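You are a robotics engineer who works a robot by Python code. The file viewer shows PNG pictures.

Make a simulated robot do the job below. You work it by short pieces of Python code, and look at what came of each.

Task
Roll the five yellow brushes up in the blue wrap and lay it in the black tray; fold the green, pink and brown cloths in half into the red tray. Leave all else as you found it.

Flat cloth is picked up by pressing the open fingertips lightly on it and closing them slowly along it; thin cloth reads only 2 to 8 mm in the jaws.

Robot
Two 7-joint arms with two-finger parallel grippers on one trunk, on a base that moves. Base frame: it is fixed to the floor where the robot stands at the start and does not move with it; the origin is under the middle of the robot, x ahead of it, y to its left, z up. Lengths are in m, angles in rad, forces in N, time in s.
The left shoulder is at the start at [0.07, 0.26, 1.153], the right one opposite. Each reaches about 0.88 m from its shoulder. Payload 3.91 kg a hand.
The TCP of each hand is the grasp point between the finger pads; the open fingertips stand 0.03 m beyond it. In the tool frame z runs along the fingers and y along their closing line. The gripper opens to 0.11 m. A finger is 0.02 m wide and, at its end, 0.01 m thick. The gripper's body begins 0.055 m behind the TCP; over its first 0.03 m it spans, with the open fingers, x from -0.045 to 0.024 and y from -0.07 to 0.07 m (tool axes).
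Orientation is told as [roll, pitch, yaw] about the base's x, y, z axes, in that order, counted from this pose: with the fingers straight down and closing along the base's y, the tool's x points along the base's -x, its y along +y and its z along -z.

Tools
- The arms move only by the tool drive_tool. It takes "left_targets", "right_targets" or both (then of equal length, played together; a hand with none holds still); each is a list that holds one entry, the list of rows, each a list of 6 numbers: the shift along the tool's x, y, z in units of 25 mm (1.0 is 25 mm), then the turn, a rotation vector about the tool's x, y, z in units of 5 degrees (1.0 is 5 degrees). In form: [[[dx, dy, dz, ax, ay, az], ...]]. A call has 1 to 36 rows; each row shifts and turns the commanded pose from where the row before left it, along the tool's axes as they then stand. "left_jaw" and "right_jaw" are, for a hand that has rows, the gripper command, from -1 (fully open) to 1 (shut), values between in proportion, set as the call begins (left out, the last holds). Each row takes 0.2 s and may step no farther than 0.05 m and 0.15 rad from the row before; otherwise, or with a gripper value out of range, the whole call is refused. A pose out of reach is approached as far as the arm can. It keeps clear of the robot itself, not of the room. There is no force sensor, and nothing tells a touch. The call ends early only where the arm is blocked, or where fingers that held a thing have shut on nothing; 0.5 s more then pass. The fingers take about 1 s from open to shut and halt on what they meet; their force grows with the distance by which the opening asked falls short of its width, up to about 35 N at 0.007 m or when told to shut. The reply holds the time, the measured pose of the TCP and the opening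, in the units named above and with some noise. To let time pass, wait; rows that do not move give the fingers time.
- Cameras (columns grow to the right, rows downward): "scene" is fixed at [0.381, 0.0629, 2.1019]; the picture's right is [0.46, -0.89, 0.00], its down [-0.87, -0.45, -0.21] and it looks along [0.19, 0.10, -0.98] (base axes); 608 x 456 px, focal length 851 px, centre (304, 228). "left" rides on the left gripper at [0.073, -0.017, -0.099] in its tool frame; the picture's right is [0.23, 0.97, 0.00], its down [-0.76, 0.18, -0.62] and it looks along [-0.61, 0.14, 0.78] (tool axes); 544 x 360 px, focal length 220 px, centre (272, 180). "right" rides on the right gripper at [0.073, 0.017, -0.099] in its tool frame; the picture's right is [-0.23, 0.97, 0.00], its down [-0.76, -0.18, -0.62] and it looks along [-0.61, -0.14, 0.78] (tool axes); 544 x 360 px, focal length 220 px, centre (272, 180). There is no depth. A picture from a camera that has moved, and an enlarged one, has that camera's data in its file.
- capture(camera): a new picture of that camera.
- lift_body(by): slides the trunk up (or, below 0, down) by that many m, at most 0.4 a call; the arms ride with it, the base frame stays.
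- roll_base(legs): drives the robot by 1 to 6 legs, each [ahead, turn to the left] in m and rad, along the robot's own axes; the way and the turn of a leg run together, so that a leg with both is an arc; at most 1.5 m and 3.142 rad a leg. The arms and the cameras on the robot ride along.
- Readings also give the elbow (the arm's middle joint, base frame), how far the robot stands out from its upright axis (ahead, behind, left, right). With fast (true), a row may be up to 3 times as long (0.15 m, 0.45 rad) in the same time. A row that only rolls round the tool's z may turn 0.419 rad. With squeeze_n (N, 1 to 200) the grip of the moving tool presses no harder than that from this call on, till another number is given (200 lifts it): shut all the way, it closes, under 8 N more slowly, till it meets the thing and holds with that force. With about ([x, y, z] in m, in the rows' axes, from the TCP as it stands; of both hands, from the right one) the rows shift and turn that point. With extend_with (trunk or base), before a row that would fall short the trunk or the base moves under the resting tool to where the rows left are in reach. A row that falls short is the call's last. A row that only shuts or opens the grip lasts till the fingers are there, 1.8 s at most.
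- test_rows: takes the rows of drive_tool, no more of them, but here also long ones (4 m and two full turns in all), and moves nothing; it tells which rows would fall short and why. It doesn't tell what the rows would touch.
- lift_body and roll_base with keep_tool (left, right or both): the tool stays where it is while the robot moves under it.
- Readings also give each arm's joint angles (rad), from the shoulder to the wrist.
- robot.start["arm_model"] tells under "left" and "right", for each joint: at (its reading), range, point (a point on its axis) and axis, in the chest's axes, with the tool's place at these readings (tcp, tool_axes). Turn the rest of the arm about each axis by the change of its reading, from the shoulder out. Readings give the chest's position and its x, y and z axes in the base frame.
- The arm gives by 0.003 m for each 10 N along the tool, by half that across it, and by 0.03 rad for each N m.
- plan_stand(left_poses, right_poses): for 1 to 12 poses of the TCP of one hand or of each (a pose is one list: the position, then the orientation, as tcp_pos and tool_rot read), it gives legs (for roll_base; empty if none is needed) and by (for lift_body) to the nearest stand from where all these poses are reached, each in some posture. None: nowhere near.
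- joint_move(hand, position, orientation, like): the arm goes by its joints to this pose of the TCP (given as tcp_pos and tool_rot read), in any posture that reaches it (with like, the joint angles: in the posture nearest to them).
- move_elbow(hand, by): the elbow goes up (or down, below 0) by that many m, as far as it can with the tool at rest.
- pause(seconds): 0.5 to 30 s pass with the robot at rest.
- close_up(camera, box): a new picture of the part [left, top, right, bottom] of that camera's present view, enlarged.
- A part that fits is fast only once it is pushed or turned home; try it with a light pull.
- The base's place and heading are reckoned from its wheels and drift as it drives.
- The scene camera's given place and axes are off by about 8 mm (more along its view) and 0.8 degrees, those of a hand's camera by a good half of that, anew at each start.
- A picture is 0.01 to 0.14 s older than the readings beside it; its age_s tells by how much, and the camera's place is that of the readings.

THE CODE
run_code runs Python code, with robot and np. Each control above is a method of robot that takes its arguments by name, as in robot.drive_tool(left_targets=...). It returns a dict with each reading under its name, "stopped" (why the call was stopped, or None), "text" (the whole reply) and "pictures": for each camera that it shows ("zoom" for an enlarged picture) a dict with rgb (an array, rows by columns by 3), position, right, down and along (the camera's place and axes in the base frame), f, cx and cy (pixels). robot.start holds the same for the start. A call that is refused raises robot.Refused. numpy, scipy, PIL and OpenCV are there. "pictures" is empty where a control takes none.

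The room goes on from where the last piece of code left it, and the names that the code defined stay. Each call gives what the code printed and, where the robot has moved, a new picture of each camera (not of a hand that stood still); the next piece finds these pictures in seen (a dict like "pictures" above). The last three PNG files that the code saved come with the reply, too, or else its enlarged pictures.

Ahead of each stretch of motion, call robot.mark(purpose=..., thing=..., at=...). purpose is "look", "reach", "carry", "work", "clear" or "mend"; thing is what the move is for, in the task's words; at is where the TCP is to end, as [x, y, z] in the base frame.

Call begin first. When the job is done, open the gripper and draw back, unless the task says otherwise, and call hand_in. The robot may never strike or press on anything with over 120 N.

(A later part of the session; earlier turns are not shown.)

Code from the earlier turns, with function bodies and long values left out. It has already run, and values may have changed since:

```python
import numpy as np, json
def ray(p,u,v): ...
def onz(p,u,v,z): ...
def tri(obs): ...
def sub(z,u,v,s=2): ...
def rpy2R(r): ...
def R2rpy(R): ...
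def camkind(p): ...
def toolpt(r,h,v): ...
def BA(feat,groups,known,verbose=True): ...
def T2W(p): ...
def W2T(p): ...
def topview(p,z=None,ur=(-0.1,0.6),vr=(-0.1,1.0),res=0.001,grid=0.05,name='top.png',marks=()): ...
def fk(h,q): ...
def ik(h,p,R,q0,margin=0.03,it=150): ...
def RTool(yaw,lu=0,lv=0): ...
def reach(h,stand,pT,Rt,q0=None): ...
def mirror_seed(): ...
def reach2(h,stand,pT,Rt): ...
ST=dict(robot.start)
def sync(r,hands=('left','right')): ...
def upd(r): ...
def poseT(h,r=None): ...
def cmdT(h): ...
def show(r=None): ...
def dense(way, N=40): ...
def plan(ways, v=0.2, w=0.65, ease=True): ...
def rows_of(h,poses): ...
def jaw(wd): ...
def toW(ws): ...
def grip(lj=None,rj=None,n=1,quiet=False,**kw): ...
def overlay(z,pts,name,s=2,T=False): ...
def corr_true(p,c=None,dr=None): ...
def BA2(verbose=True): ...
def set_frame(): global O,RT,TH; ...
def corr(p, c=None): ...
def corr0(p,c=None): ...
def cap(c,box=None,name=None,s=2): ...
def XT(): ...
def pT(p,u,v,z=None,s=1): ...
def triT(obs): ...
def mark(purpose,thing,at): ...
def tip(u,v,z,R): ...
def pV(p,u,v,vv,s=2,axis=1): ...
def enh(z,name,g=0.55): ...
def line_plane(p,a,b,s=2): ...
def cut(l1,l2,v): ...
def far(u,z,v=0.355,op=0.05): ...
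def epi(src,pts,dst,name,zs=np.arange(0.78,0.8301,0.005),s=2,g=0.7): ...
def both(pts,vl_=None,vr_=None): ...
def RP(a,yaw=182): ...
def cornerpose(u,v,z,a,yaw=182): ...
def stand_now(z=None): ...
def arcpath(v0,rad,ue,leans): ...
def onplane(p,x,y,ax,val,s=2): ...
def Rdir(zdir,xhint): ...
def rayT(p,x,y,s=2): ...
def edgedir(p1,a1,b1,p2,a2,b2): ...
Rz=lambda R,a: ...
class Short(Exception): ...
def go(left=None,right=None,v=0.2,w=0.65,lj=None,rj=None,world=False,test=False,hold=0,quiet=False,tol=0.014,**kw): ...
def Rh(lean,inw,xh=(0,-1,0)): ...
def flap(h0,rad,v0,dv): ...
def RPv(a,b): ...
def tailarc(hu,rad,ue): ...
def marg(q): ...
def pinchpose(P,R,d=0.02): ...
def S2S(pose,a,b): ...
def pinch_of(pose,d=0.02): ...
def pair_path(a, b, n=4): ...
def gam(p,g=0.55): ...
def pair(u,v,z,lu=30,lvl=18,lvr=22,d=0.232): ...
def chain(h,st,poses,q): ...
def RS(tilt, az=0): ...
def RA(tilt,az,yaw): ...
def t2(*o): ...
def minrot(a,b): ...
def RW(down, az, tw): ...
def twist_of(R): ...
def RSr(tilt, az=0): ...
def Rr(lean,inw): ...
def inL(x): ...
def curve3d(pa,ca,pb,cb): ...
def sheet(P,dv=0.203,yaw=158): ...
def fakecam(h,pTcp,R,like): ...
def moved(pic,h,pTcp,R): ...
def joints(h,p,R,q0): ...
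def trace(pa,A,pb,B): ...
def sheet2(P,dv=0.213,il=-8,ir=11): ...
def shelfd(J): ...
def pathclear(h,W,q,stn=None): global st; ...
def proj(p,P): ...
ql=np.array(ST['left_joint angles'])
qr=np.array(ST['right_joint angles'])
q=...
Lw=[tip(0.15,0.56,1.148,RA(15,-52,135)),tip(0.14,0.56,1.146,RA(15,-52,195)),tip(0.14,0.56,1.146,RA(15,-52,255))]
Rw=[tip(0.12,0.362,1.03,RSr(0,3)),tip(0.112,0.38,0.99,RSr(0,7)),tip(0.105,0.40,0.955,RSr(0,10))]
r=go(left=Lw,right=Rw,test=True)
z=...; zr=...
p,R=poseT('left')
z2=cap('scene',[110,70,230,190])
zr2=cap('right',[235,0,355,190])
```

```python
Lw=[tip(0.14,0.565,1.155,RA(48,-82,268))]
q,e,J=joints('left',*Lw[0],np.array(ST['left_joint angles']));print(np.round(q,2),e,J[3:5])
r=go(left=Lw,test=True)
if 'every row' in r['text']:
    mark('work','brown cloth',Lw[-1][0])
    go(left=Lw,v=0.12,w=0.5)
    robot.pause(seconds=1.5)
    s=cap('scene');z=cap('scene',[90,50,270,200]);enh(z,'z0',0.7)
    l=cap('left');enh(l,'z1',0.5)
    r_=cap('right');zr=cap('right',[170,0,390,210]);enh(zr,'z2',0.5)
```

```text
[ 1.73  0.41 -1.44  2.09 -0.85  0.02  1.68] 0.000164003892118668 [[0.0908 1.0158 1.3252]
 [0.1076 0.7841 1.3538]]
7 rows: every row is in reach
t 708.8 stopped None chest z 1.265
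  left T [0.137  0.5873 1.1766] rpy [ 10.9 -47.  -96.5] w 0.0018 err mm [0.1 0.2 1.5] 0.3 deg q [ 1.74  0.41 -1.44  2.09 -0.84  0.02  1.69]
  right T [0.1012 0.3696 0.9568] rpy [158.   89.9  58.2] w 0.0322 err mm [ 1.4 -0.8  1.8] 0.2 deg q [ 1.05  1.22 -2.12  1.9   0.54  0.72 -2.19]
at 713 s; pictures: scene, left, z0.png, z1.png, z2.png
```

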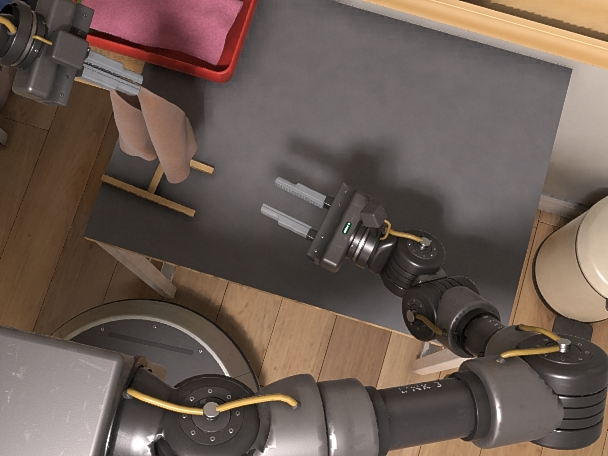

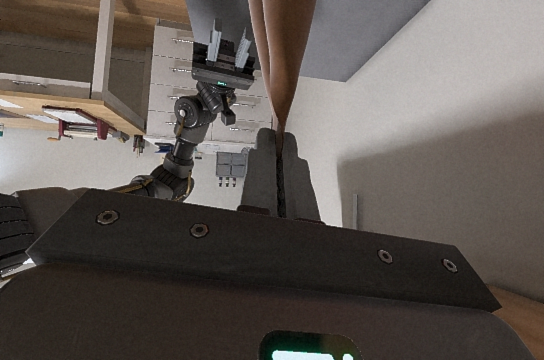

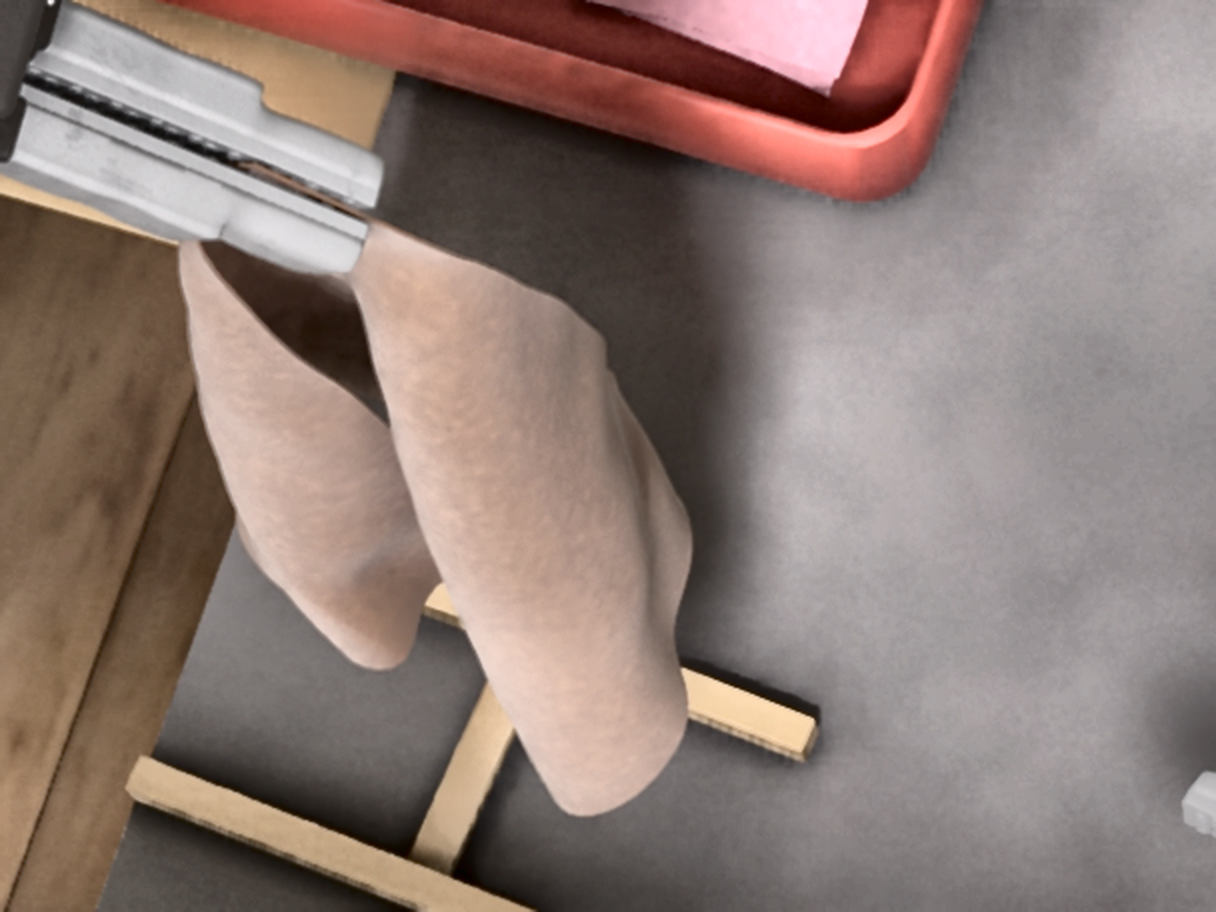

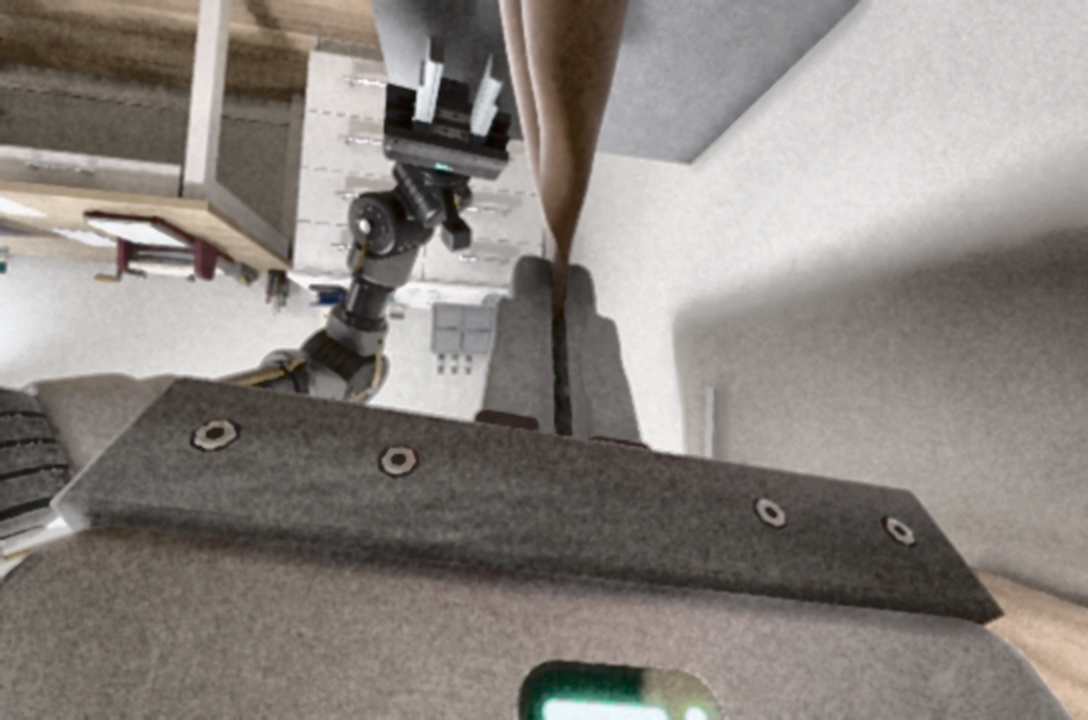

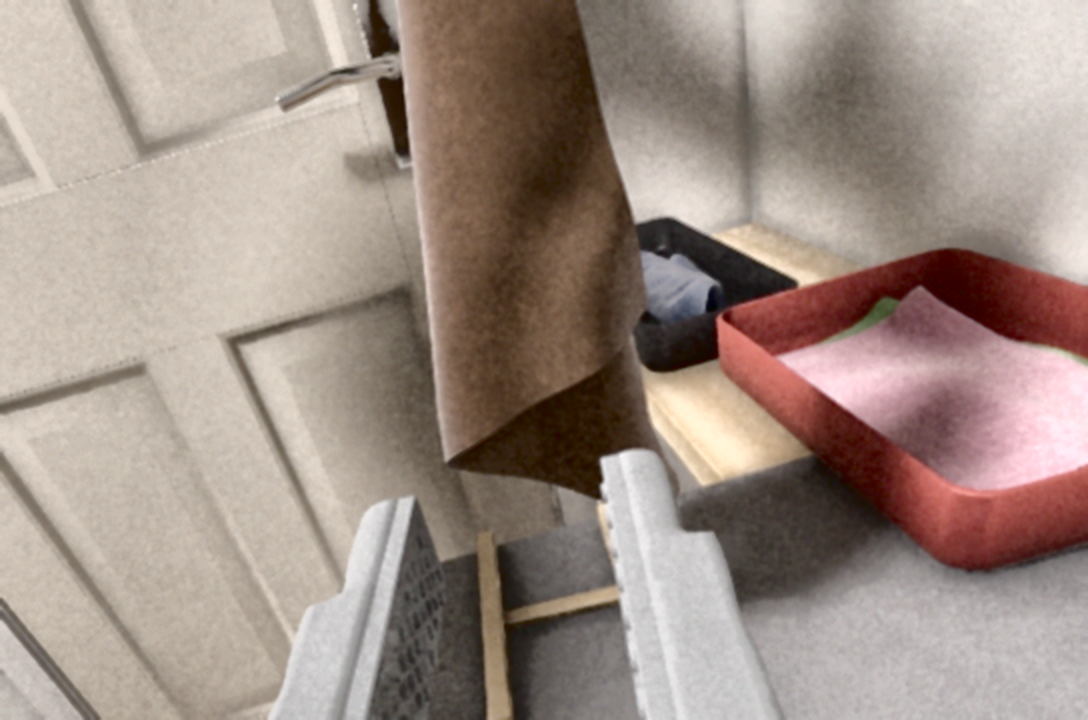

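```python
zl=cap('left',[220,0,350,170]);enh(zl,'z1',0.5)
z2=cap('scene',[100,75,210,190]);enh(z2,'z0',0.6)
zr2=cap('right',[235,30,335,170]);enh(zr2,'z2',0.4)
print('front bottom',t2((z,590,815),(zr,447,462)))
print('P?',t2((z,692,540),(zr,643,312)),t2((z,605,345),(zr,600,110)),t2((z,680,640),(zr,633,338)))
trace(z,[(650,775),(686,720),(677,640),(692,545),(650,450),(607,360)],zr,[(447,462),(520,412),(600,372),(633,340),(644,310),(638,240),(612,150),(578,0)]);
```

```text
front bottom (array([0.0929, 0.5343, 0.9108]), array([0.0021, 0.0021]))
P? (array([0.1625, 0.5249, 0.9453]), array([0.0047, 0.0047])) (array([0.1737, 0.5469, 1.0028]), array([0.0062, 0.0062])) (array([0.1488, 0.5205, 0.9384]), array([0.013, 0.013]))
(650, 775) res 0.0001 [484. 437.] [0.1062 0.5221 0.921 ]
(686, 720) res 0.0000 [520. 412.] [0.1199 0.5167 0.9283]
(677, 640) res 0.0001 [566. 389.] [0.1377 0.5248 0.9282]
(692, 545) res 0.0002 [624. 349.] [0.1595 0.5273 0.935 ]
(650, 450) res 0.0001 [639. 255.] [0.1718 0.5384 0.9599]
(607, 360) res 0.0027 [578.   0.] [0.1662 0.5386 1.0293]
at 713 s; pictures: z1.png, z0.png, z2.png
```

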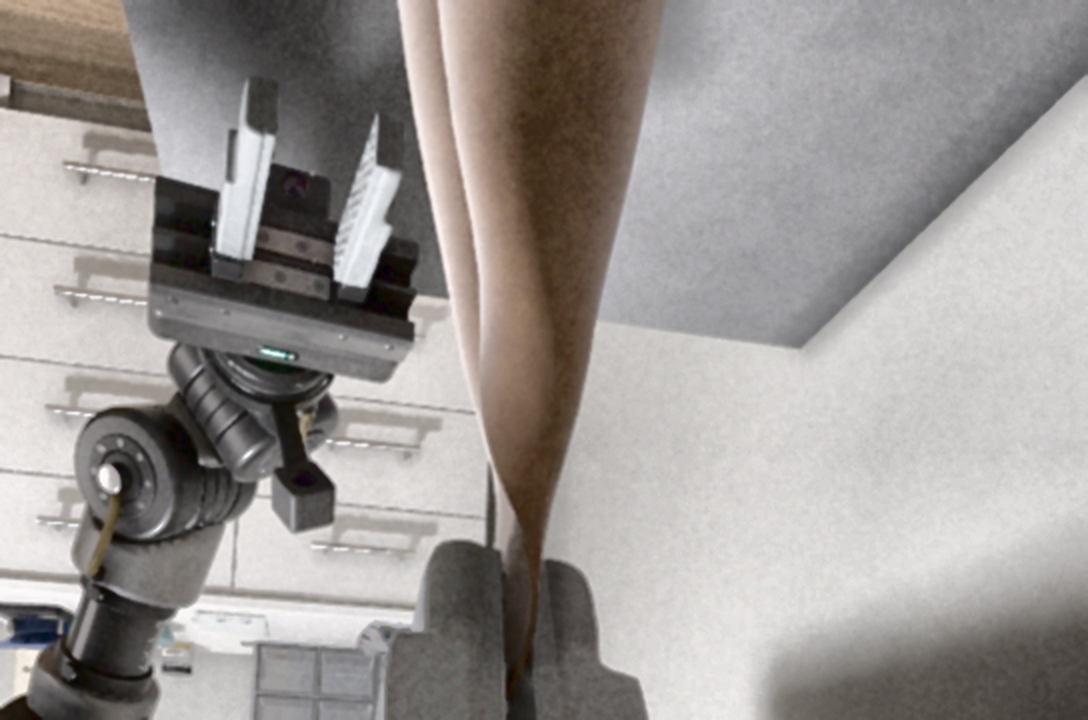

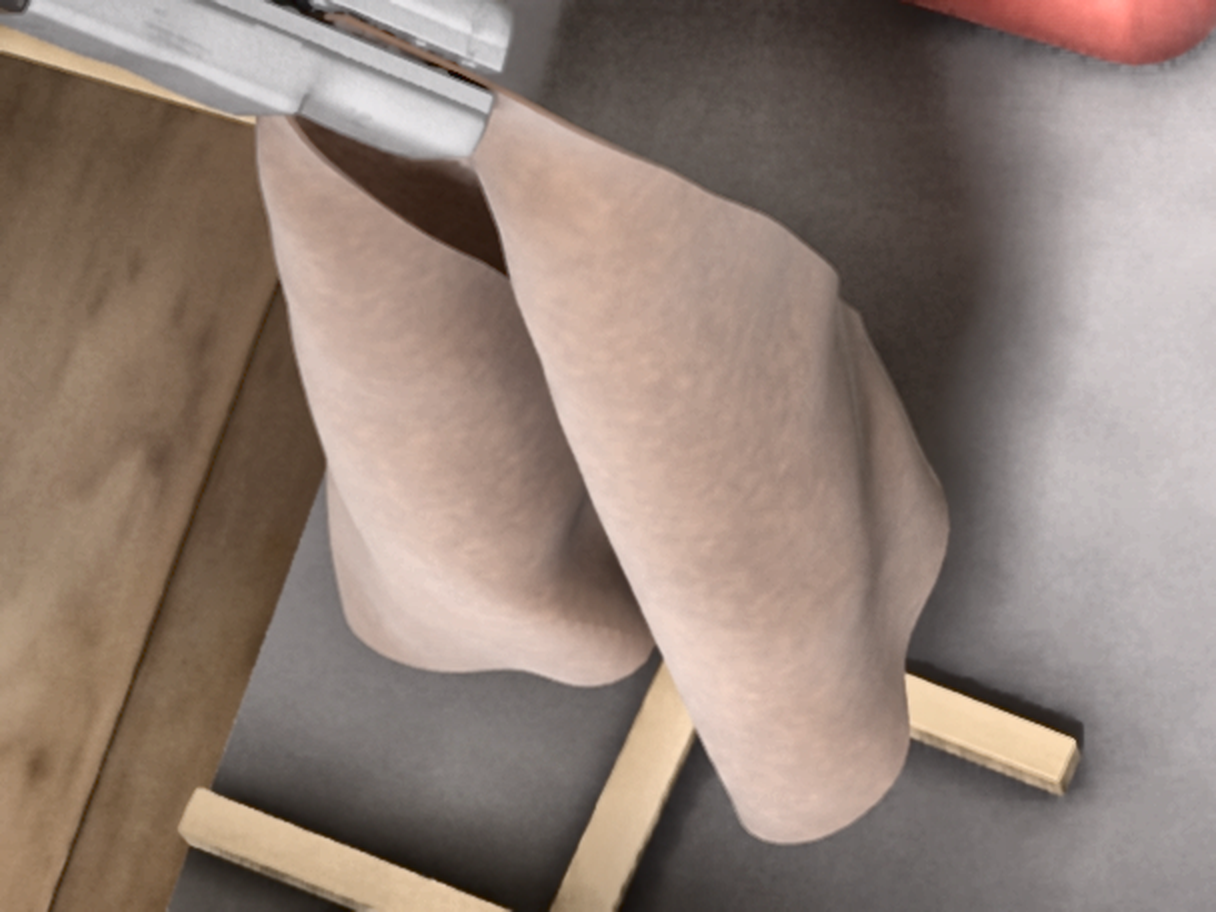

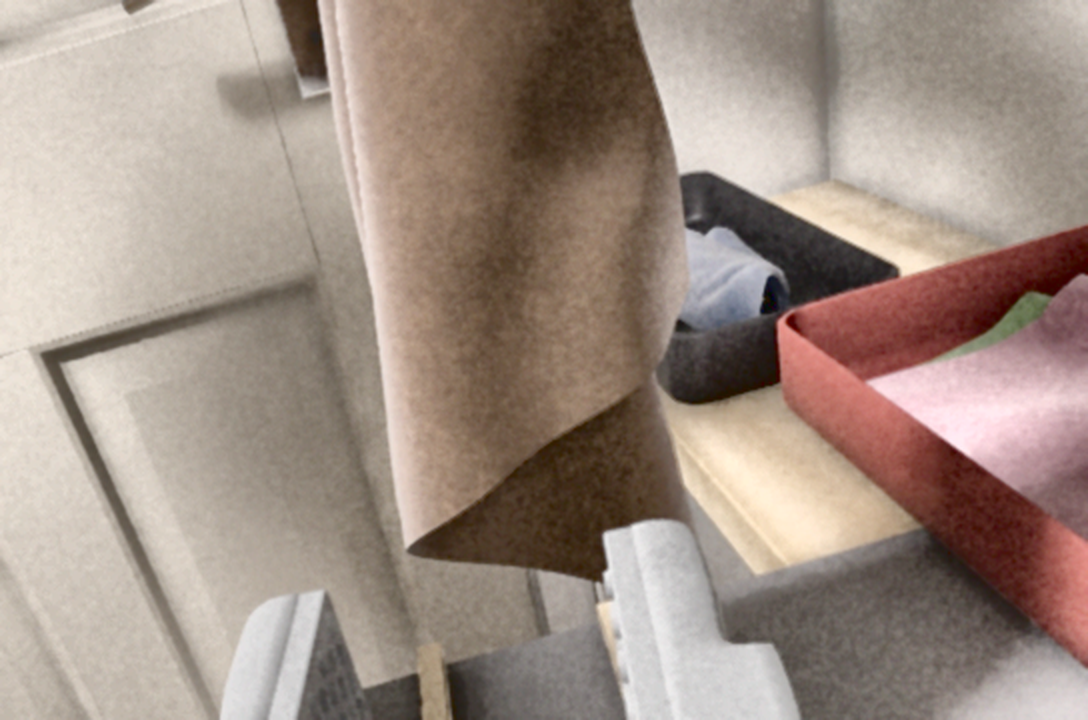

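```python
Lw=[tip(0.14,0.563,1.152,RA(34,-72,240)),tip(0.14,0.56,1.148,RA(22,-58,195))]
r=go(left=Lw,test=True)
if 'every row' in r['text']:
    mark('work','brown cloth',Lw[-1][0])
    go(left=Lw,v=0.12,w=0.55)
    robot.pause(seconds=3.0)
    s=cap('scene');z=cap('scene',[90,50,270,200]);enh(z,'z0',0.7)
    l=cap('left');enh(l,'z1',0.5)
    r_=cap('right');zr=cap('right',[170,0,390,210]);enh(zr,'z2',0.45)
```

```text
13 rows: every row is in reach
t 716.8 stopped None chest z 1.2647
  left T [0.1344 0.5696 1.1766] rpy [  21.1    6.3 -163.7] w 0.0018 err mm [0.3 0.  0.8] 0.1 deg q [ 2.1   0.07 -1.65  1.94 -1.07  0.18  0.61]
  right T [0.1013 0.3698 0.9568] rpy [161.6  89.9  61.8] w 0.0322 err mm [ 1.5 -0.7  1.8] 0.2 deg q [ 1.05  1.22 -2.12  1.9   0.54  0.72 -2.19]
at 720 s; pictures: scene, left, z0.png, z1.png, z2.png
```

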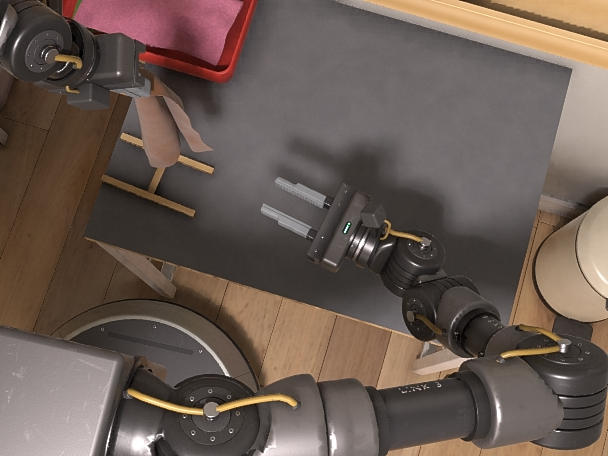

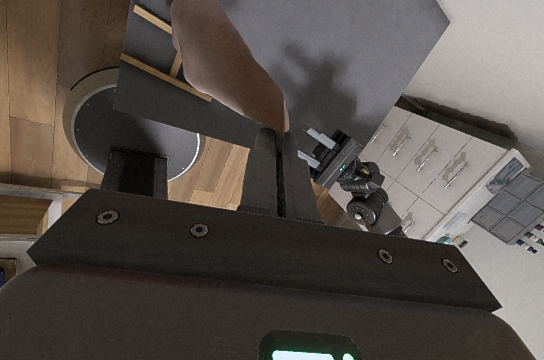

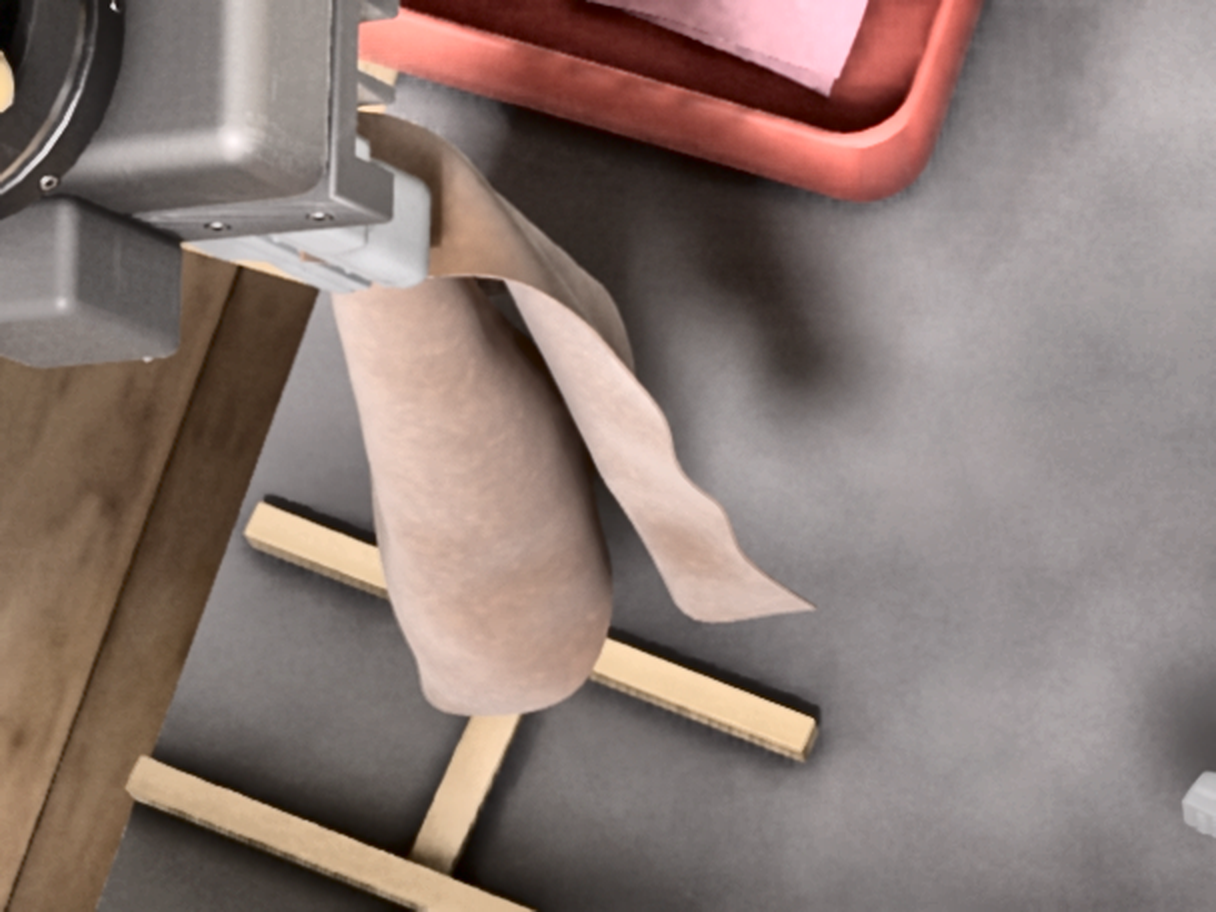

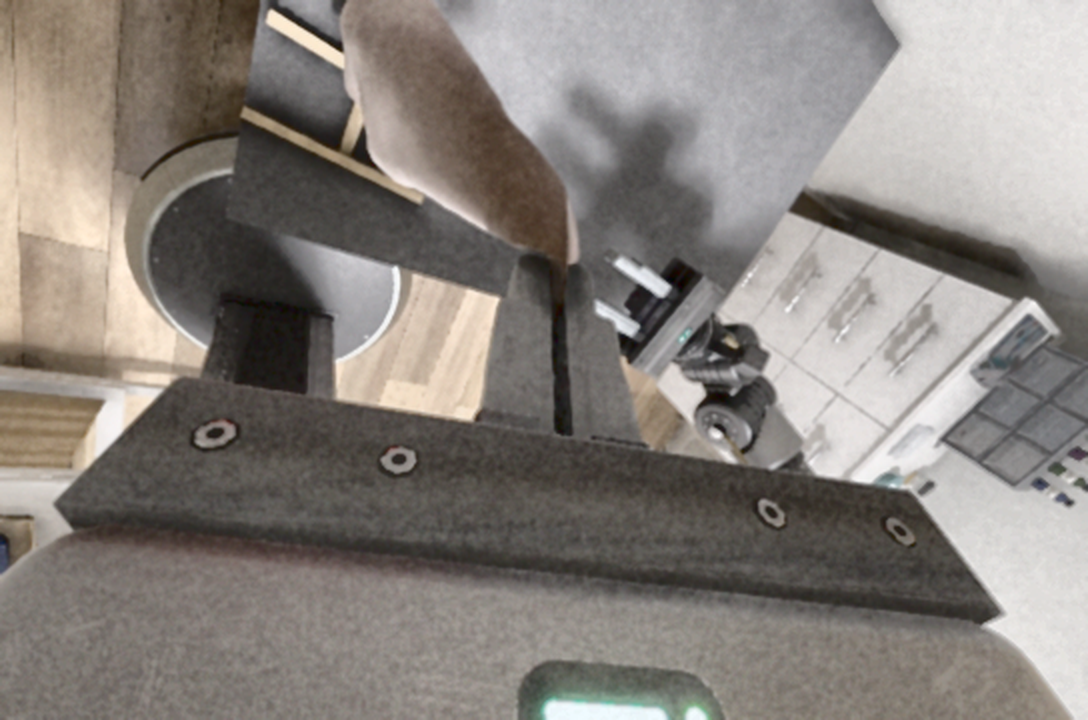

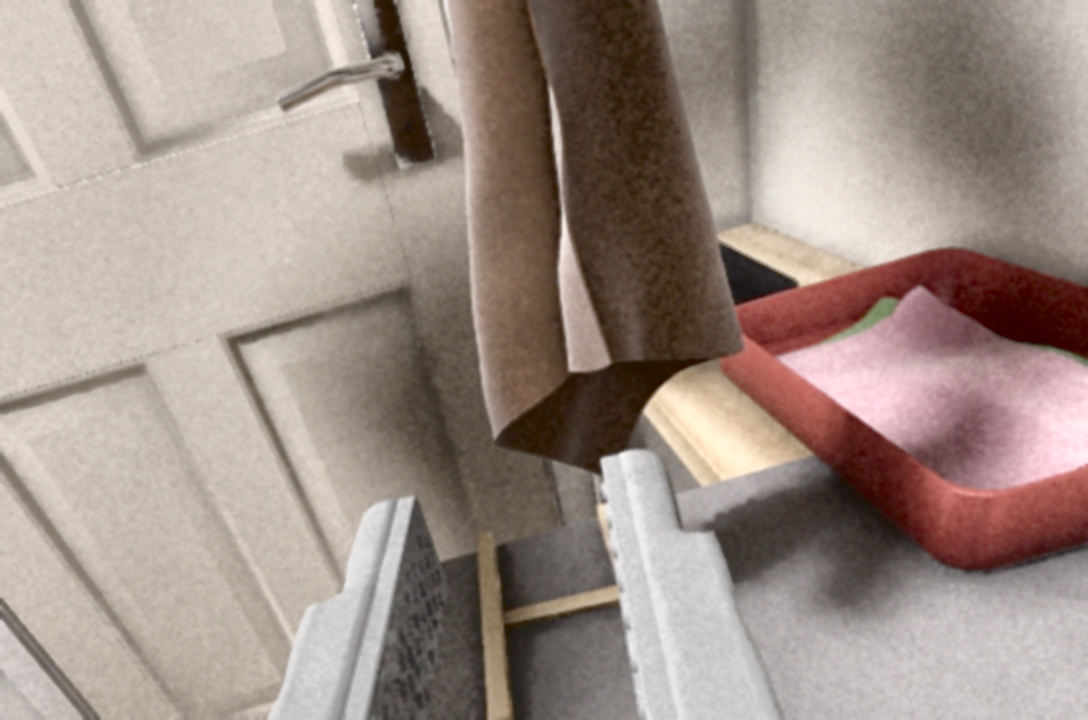

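```python
z=cap('scene',[150,90,250,190]);enh(z,'z0',0.7)
zr=cap('right',[250,20,350,150]);enh(zr,'z2',0.4)
print(t2((s,426,301),(r_,587,209)))
```

```text
(array([0.1451, 0.4937, 0.9484]), array([0.0031, 0.0031]))
at 720 s; pictures: z0.png, z2.png
```

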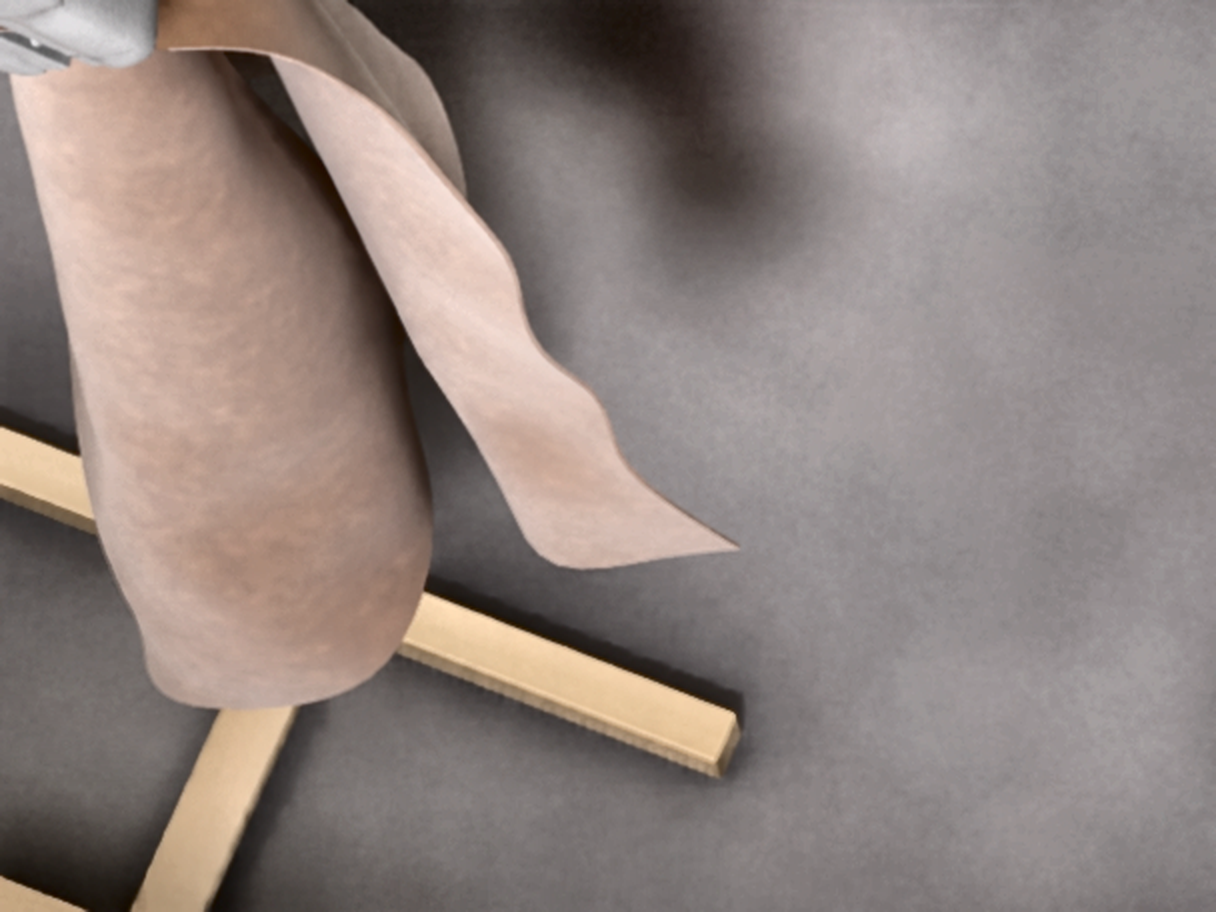

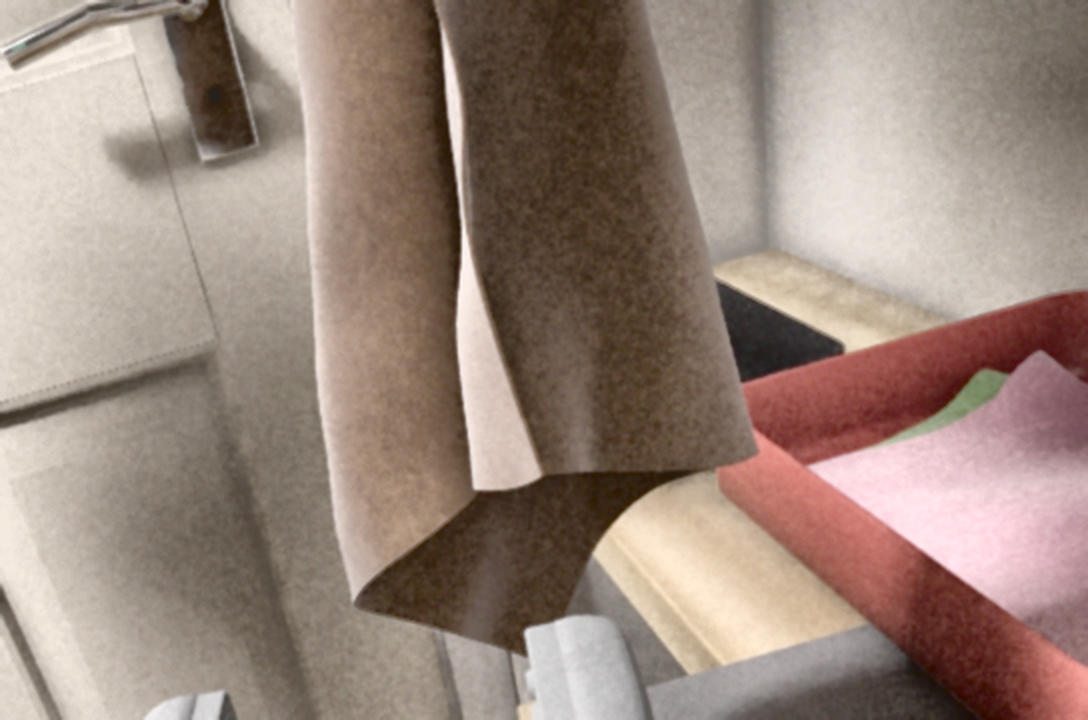

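```python
print('corner',t2((z,739,548),(zr,541,472)))
print('top edge');trace(z,[(690,510),(630,465),(600,400),(530,335),(510,260),(400,130)],zr,[(541,472),(520,410),(490,320),(470,235),(462,120),(440,0)]);
print('low edge');trace(z,[(690,556),(640,563),(590,569),(545,560)],zr,[(541,472),(530,483),(505,490),(475,490),(470,470)]);
```

```text
corner (array([0.1488, 0.4924, 0.9461]), array([0.0012, 0.0012]))
top edge
(690, 510) res 0.0000 [469. 219.] [0.1425 0.4933 0.9891]
(630, 465) res 0.0000 [465. 169.] [0.1451 0.5029 0.9945]
(600, 400) res 0.0006 [440.   0.] [0.1466 0.5056 1.0175]
(530, 335) res 0.0026 [440.   0.] [0.1511 0.5188 1.0172]
(510, 260) res 0.0069 [440.   0.] [0.1566 0.5255 1.0179]
(400, 130) res 0.0119 [440.   0.] [0.1657 0.5477 1.018 ]
low edge
(690, 556) res 0.0000 [534. 479.] [0.1477 0.5    0.942 ]
(640, 563) res 0.0001 [514. 488.] [0.1452 0.5078 0.9385]
(590, 569) res 0.0001 [494. 490.] [0.1426 0.5154 0.9361]
(545, 560) res 0.0000 [490. 490.] [0.1428 0.5231 0.9333]
at 720 s; pictures: none, as the robot has not moved
```

```python
Cc=np.array([0.1488,0.4924,0.9461]);Rg=RSr(10,-12)
tp=Cc+0.023*Rg[:,2]+0.0095*Rg[:,0]+[0.0005,0,-0.0015];print(tp)
Rw=[tip(*(tp-0.06*Rg[:,2]),RSr(8,-9)),tip(*tp,Rg)]
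r=go(right=Rw,test=True)
if 'every row' in r['text']:
    mark('reach','brown cloth corner',Rw[-1][0])
    go(right=Rw,v=[0.13,0.08],rj=0.028)
    zr=cap('right',[180,60,360,230]);enh(zr,'z2',0.5)
    z=cap('scene',[150,90,250,190]);enh(z,'z0',0.7)
```

```text
[0.1442 0.5162 0.95  ]
6 rows: every row is in reach
t 722.2 stopped None chest z 1.2647
  left T [0.1341 0.5692 1.1768] rpy [  21.1    6.3 -163.7] w 0.0018 err mm [ 0.1 -0.3  1. ] 0.1 deg q [ 2.1   0.07 -1.65  1.94 -1.07  0.18  0.61]
  right T [0.1514 0.4873 0.9574] rpy [  1.4  80.2 -76.6] w 0.0282 err mm [1.  0.  2.2] 0.3 deg q [ 1.32  0.86 -2.13  1.75  0.19  0.75 -2.15]
at 723 s; pictures: scene, right, z2.png, z0.png
```

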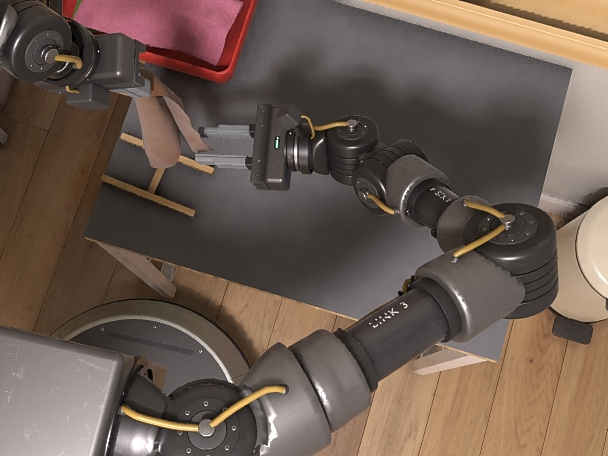

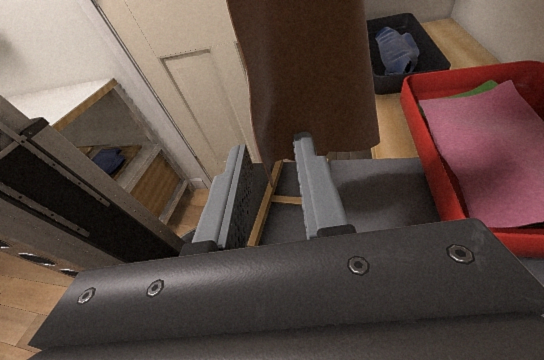

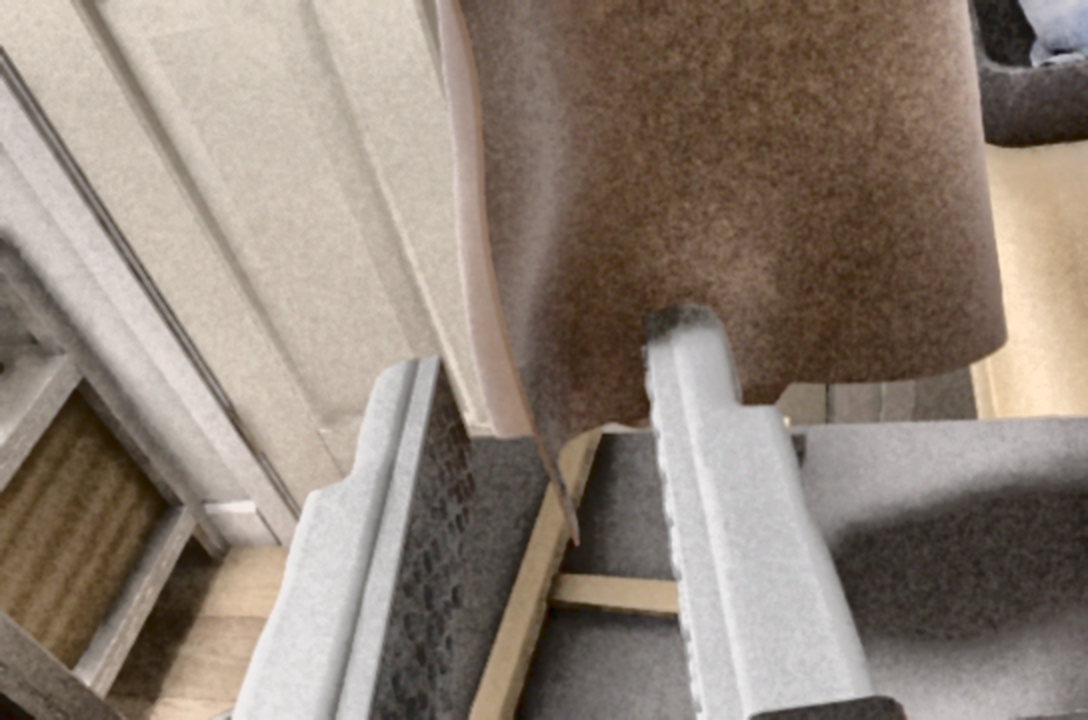

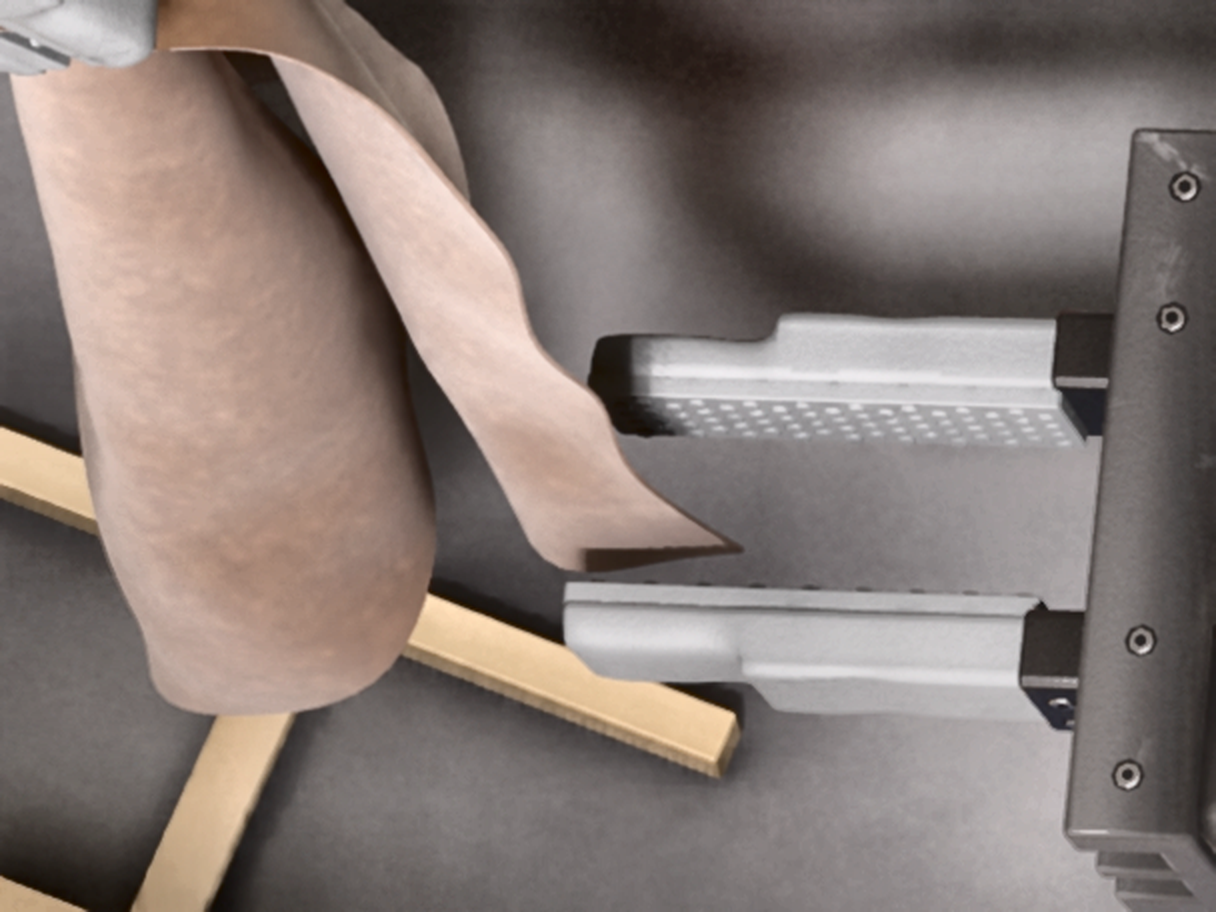

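```python
c,res=t2((z,743,549),(zr,577,547));p,R=poseT('right');d=R.T@(c-p);print(c,res,'in tool',d)
Ls=[tip(0.14,0.575,1.155,RA(32,-70,225)),tip(0.14,0.59,1.16,RA(48,-82,250)),tip(0.14,0.60,1.155,RA(62,-88,265)),tip(0.14,0.60,1.14,RA(75,-90,270))]
Rs=[tip(0.145,0.495,0.97,RSr(22,-8)),tip(0.145,0.45,1.018,RSr(42,-2)),tip(0.145,0.412,1.082,Rr(8,30)),tip(0.145,0.396,1.15,Rr(12,15))]
Ld=[tip(0.14,0.575,1.075,RA(92,-90,270)),tip(0.14,0.52,1.02,RA(108,-90,270)),tip(0.14,0.495,1.005,RA(115,-90,270))]
Rd=[tip(0.145,0.41,1.19,Rr(12,14)),tip(0.145,0.42,1.195,Rr(12,12)),tip(0.145,0.425,1.195,Rr(12,12))]
for h,W in(('left',Ls+Ld),('right',Rs+Rd)):
    q=np.array(ST[h+'_joint angles'])
    for p,R in W:
        q,e,J=joints(h,p,R,q);cam=p+R@[0.073,0,-0.099];print(h,np.round(q,2),'e %.4f m %.2f'%(e,marg(q)),'shelf %.3f'%shelfd(J),'cam',np.round(cam,3),'wrist',np.round(J[4],2))
r=go(left=Ls+Ld,right=Rs+Rd,test=True)
if abs(d[1])<0.008 and d[2]<0.013 and -0.018<d[0]<-0.002 and 'every row' in r['text']:
    grip(rj=0,n=5,squeeze_n=15)
    if 0.001<ST['right_gripper_width']<0.004:
        mark('work','brown cloth',Rs[-1][0])
        go(left=Ls,right=Rs,v=0.13,w=0.6)
        s=cap('scene');z=cap('scene',[70,40,330,235]);enh(z,'z0',0.7)
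        l=cap('left');enh(l,'z1',0.5)
        r_=cap('right');enh(r_,'z2',0.5)
```

```text
[0.151  0.4924 0.9442] [0.0005 0.0005] in tool [-0.0122  0.0006  0.0072]
left [ 1.98  0.25 -1.56  2.05 -1.    0.08  1.08] e 0.0000 m 0.46 shelf 0.136 cam [0.17  0.686 1.248] wrist [0.08 0.72 1.41]
left [ 1.76  0.48 -1.47  2.12 -0.81  0.06  1.35] e 0.0000 m 0.39 shelf 0.128 cam [0.155 0.732 1.198] wrist [0.1  0.81 1.36]
left [ 1.55  0.61 -1.41  2.12 -0.62  0.13  1.45] e 0.0001 m 0.40 shelf 0.123 cam [0.144 0.748 1.152] wrist [0.12 0.86 1.29]
left [ 1.33  0.67 -1.39  2.09 -0.42  0.19  1.37] e 0.0002 m 0.43 shelf 0.150 cam [0.14  0.743 1.103] wrist [0.13 0.89 1.22]
left [ 1.01  0.6  -1.42  1.93 -0.14  0.33  1.06] e 0.0000 m 0.59 shelf 0.263 cam [0.14  0.701 0.998] wrist [0.12 0.87 1.08]
left [ 0.78  0.38 -1.43  1.62  0.07  0.6   0.89] e 0.0000 m 0.78 shelf 0.357 cam [0.14  0.62  0.911] wrist [0.11 0.8  0.96]
left [ 0.7   0.26 -1.42  1.46  0.14  0.74  0.86] e 0.0001 m 0.66 shelf 0.389 cam [0.14  0.581 0.884] wrist [0.1  0.76 0.92]
right [ 1.53  0.94 -2.21  1.93  0.    0.53 -2.14] e 0.0001 m 0.35 shelf 0.202 cam [0.158 0.404 1.086] wrist [0.15 0.23 1.1 ]
right [ 1.91  1.02 -2.26  2.16 -0.38  0.3  -1.95] e 0.0000 m 0.30 shelf 0.144 cam [0.147 0.403 1.159] wrist [0.13 0.24 1.22]
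right [ 2.26  0.99 -2.25  2.33 -0.72  0.19 -1.74] e 0.0000 m 0.19 shelf 0.133 cam [0.124 0.411 1.229] wrist [0.1  0.27 1.34]
right [ 2.5   0.81 -2.19  2.36 -0.94  0.3  -1.55] e 0.0000 m 0.16 shelf 0.133 cam [0.115 0.433 1.29 ] wrist [0.06 0.32 1.42]
right [ 2.58  0.76 -2.15  2.3  -0.95  0.41 -1.51] e 0.0001 m 0.21 shelf 0.133 cam [0.115 0.45  1.33 ] wrist [0.06 0.34 1.46]
right [ 2.58  0.7  -2.14  2.29 -0.96  0.43 -1.47] e 0.0000 m 0.22 shelf 0.134 cam [0.116 0.465 1.333] wrist [0.05 0.36 1.47]
right [ 2.58  0.68 -2.13  2.29 -0.95  0.42 -1.45] e 0.0001 m 0.22 shelf 0.134 cam [0.116 0.47  1.333] wrist [0.06 0.36 1.47]
21 rows: every row is in reach
t 725.2 stopped None chest z 1.2647
  left T [0.1341 0.5693 1.1768] rpy [  21.1    6.3 -163.7] w 0.0018 err mm [ 0.1 -0.2  1. ] 0.1 deg q [ 2.1   0.07 -1.65  1.94 -1.07  0.18  0.61]
  right T [0.152  0.4865 0.9573] rpy [  1.2  80.3 -76.8] w 0.0018 err mm [ 1.6 -0.8  2.1] 0.4 deg q [ 1.32  0.86 -2.13  1.74  0.19  0.75 -2.15]
t 729.1 stopped None chest z 1.2655
  left T [0.1403 0.6281 1.1492] rpy [ -0.2 -75.2 -89.7] w 0.0018 err mm [ 0.3 -0.9  1.4] 0.3 deg q [ 1.33  0.67 -1.39  2.09 -0.42  0.18  1.37]
  right T [0.1396 0.3879 1.1801] rpy [ 12.5  14.6 -86.7] w 0.0018 err mm [ 0.6 -0.3  1.8] 0.1 deg q [ 2.44  0.84 -2.09  2.35 -1.01  0.3  -1.55]
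at 731 s; pictures: scene, right, left, z0.png, z1.png, z2.png
```

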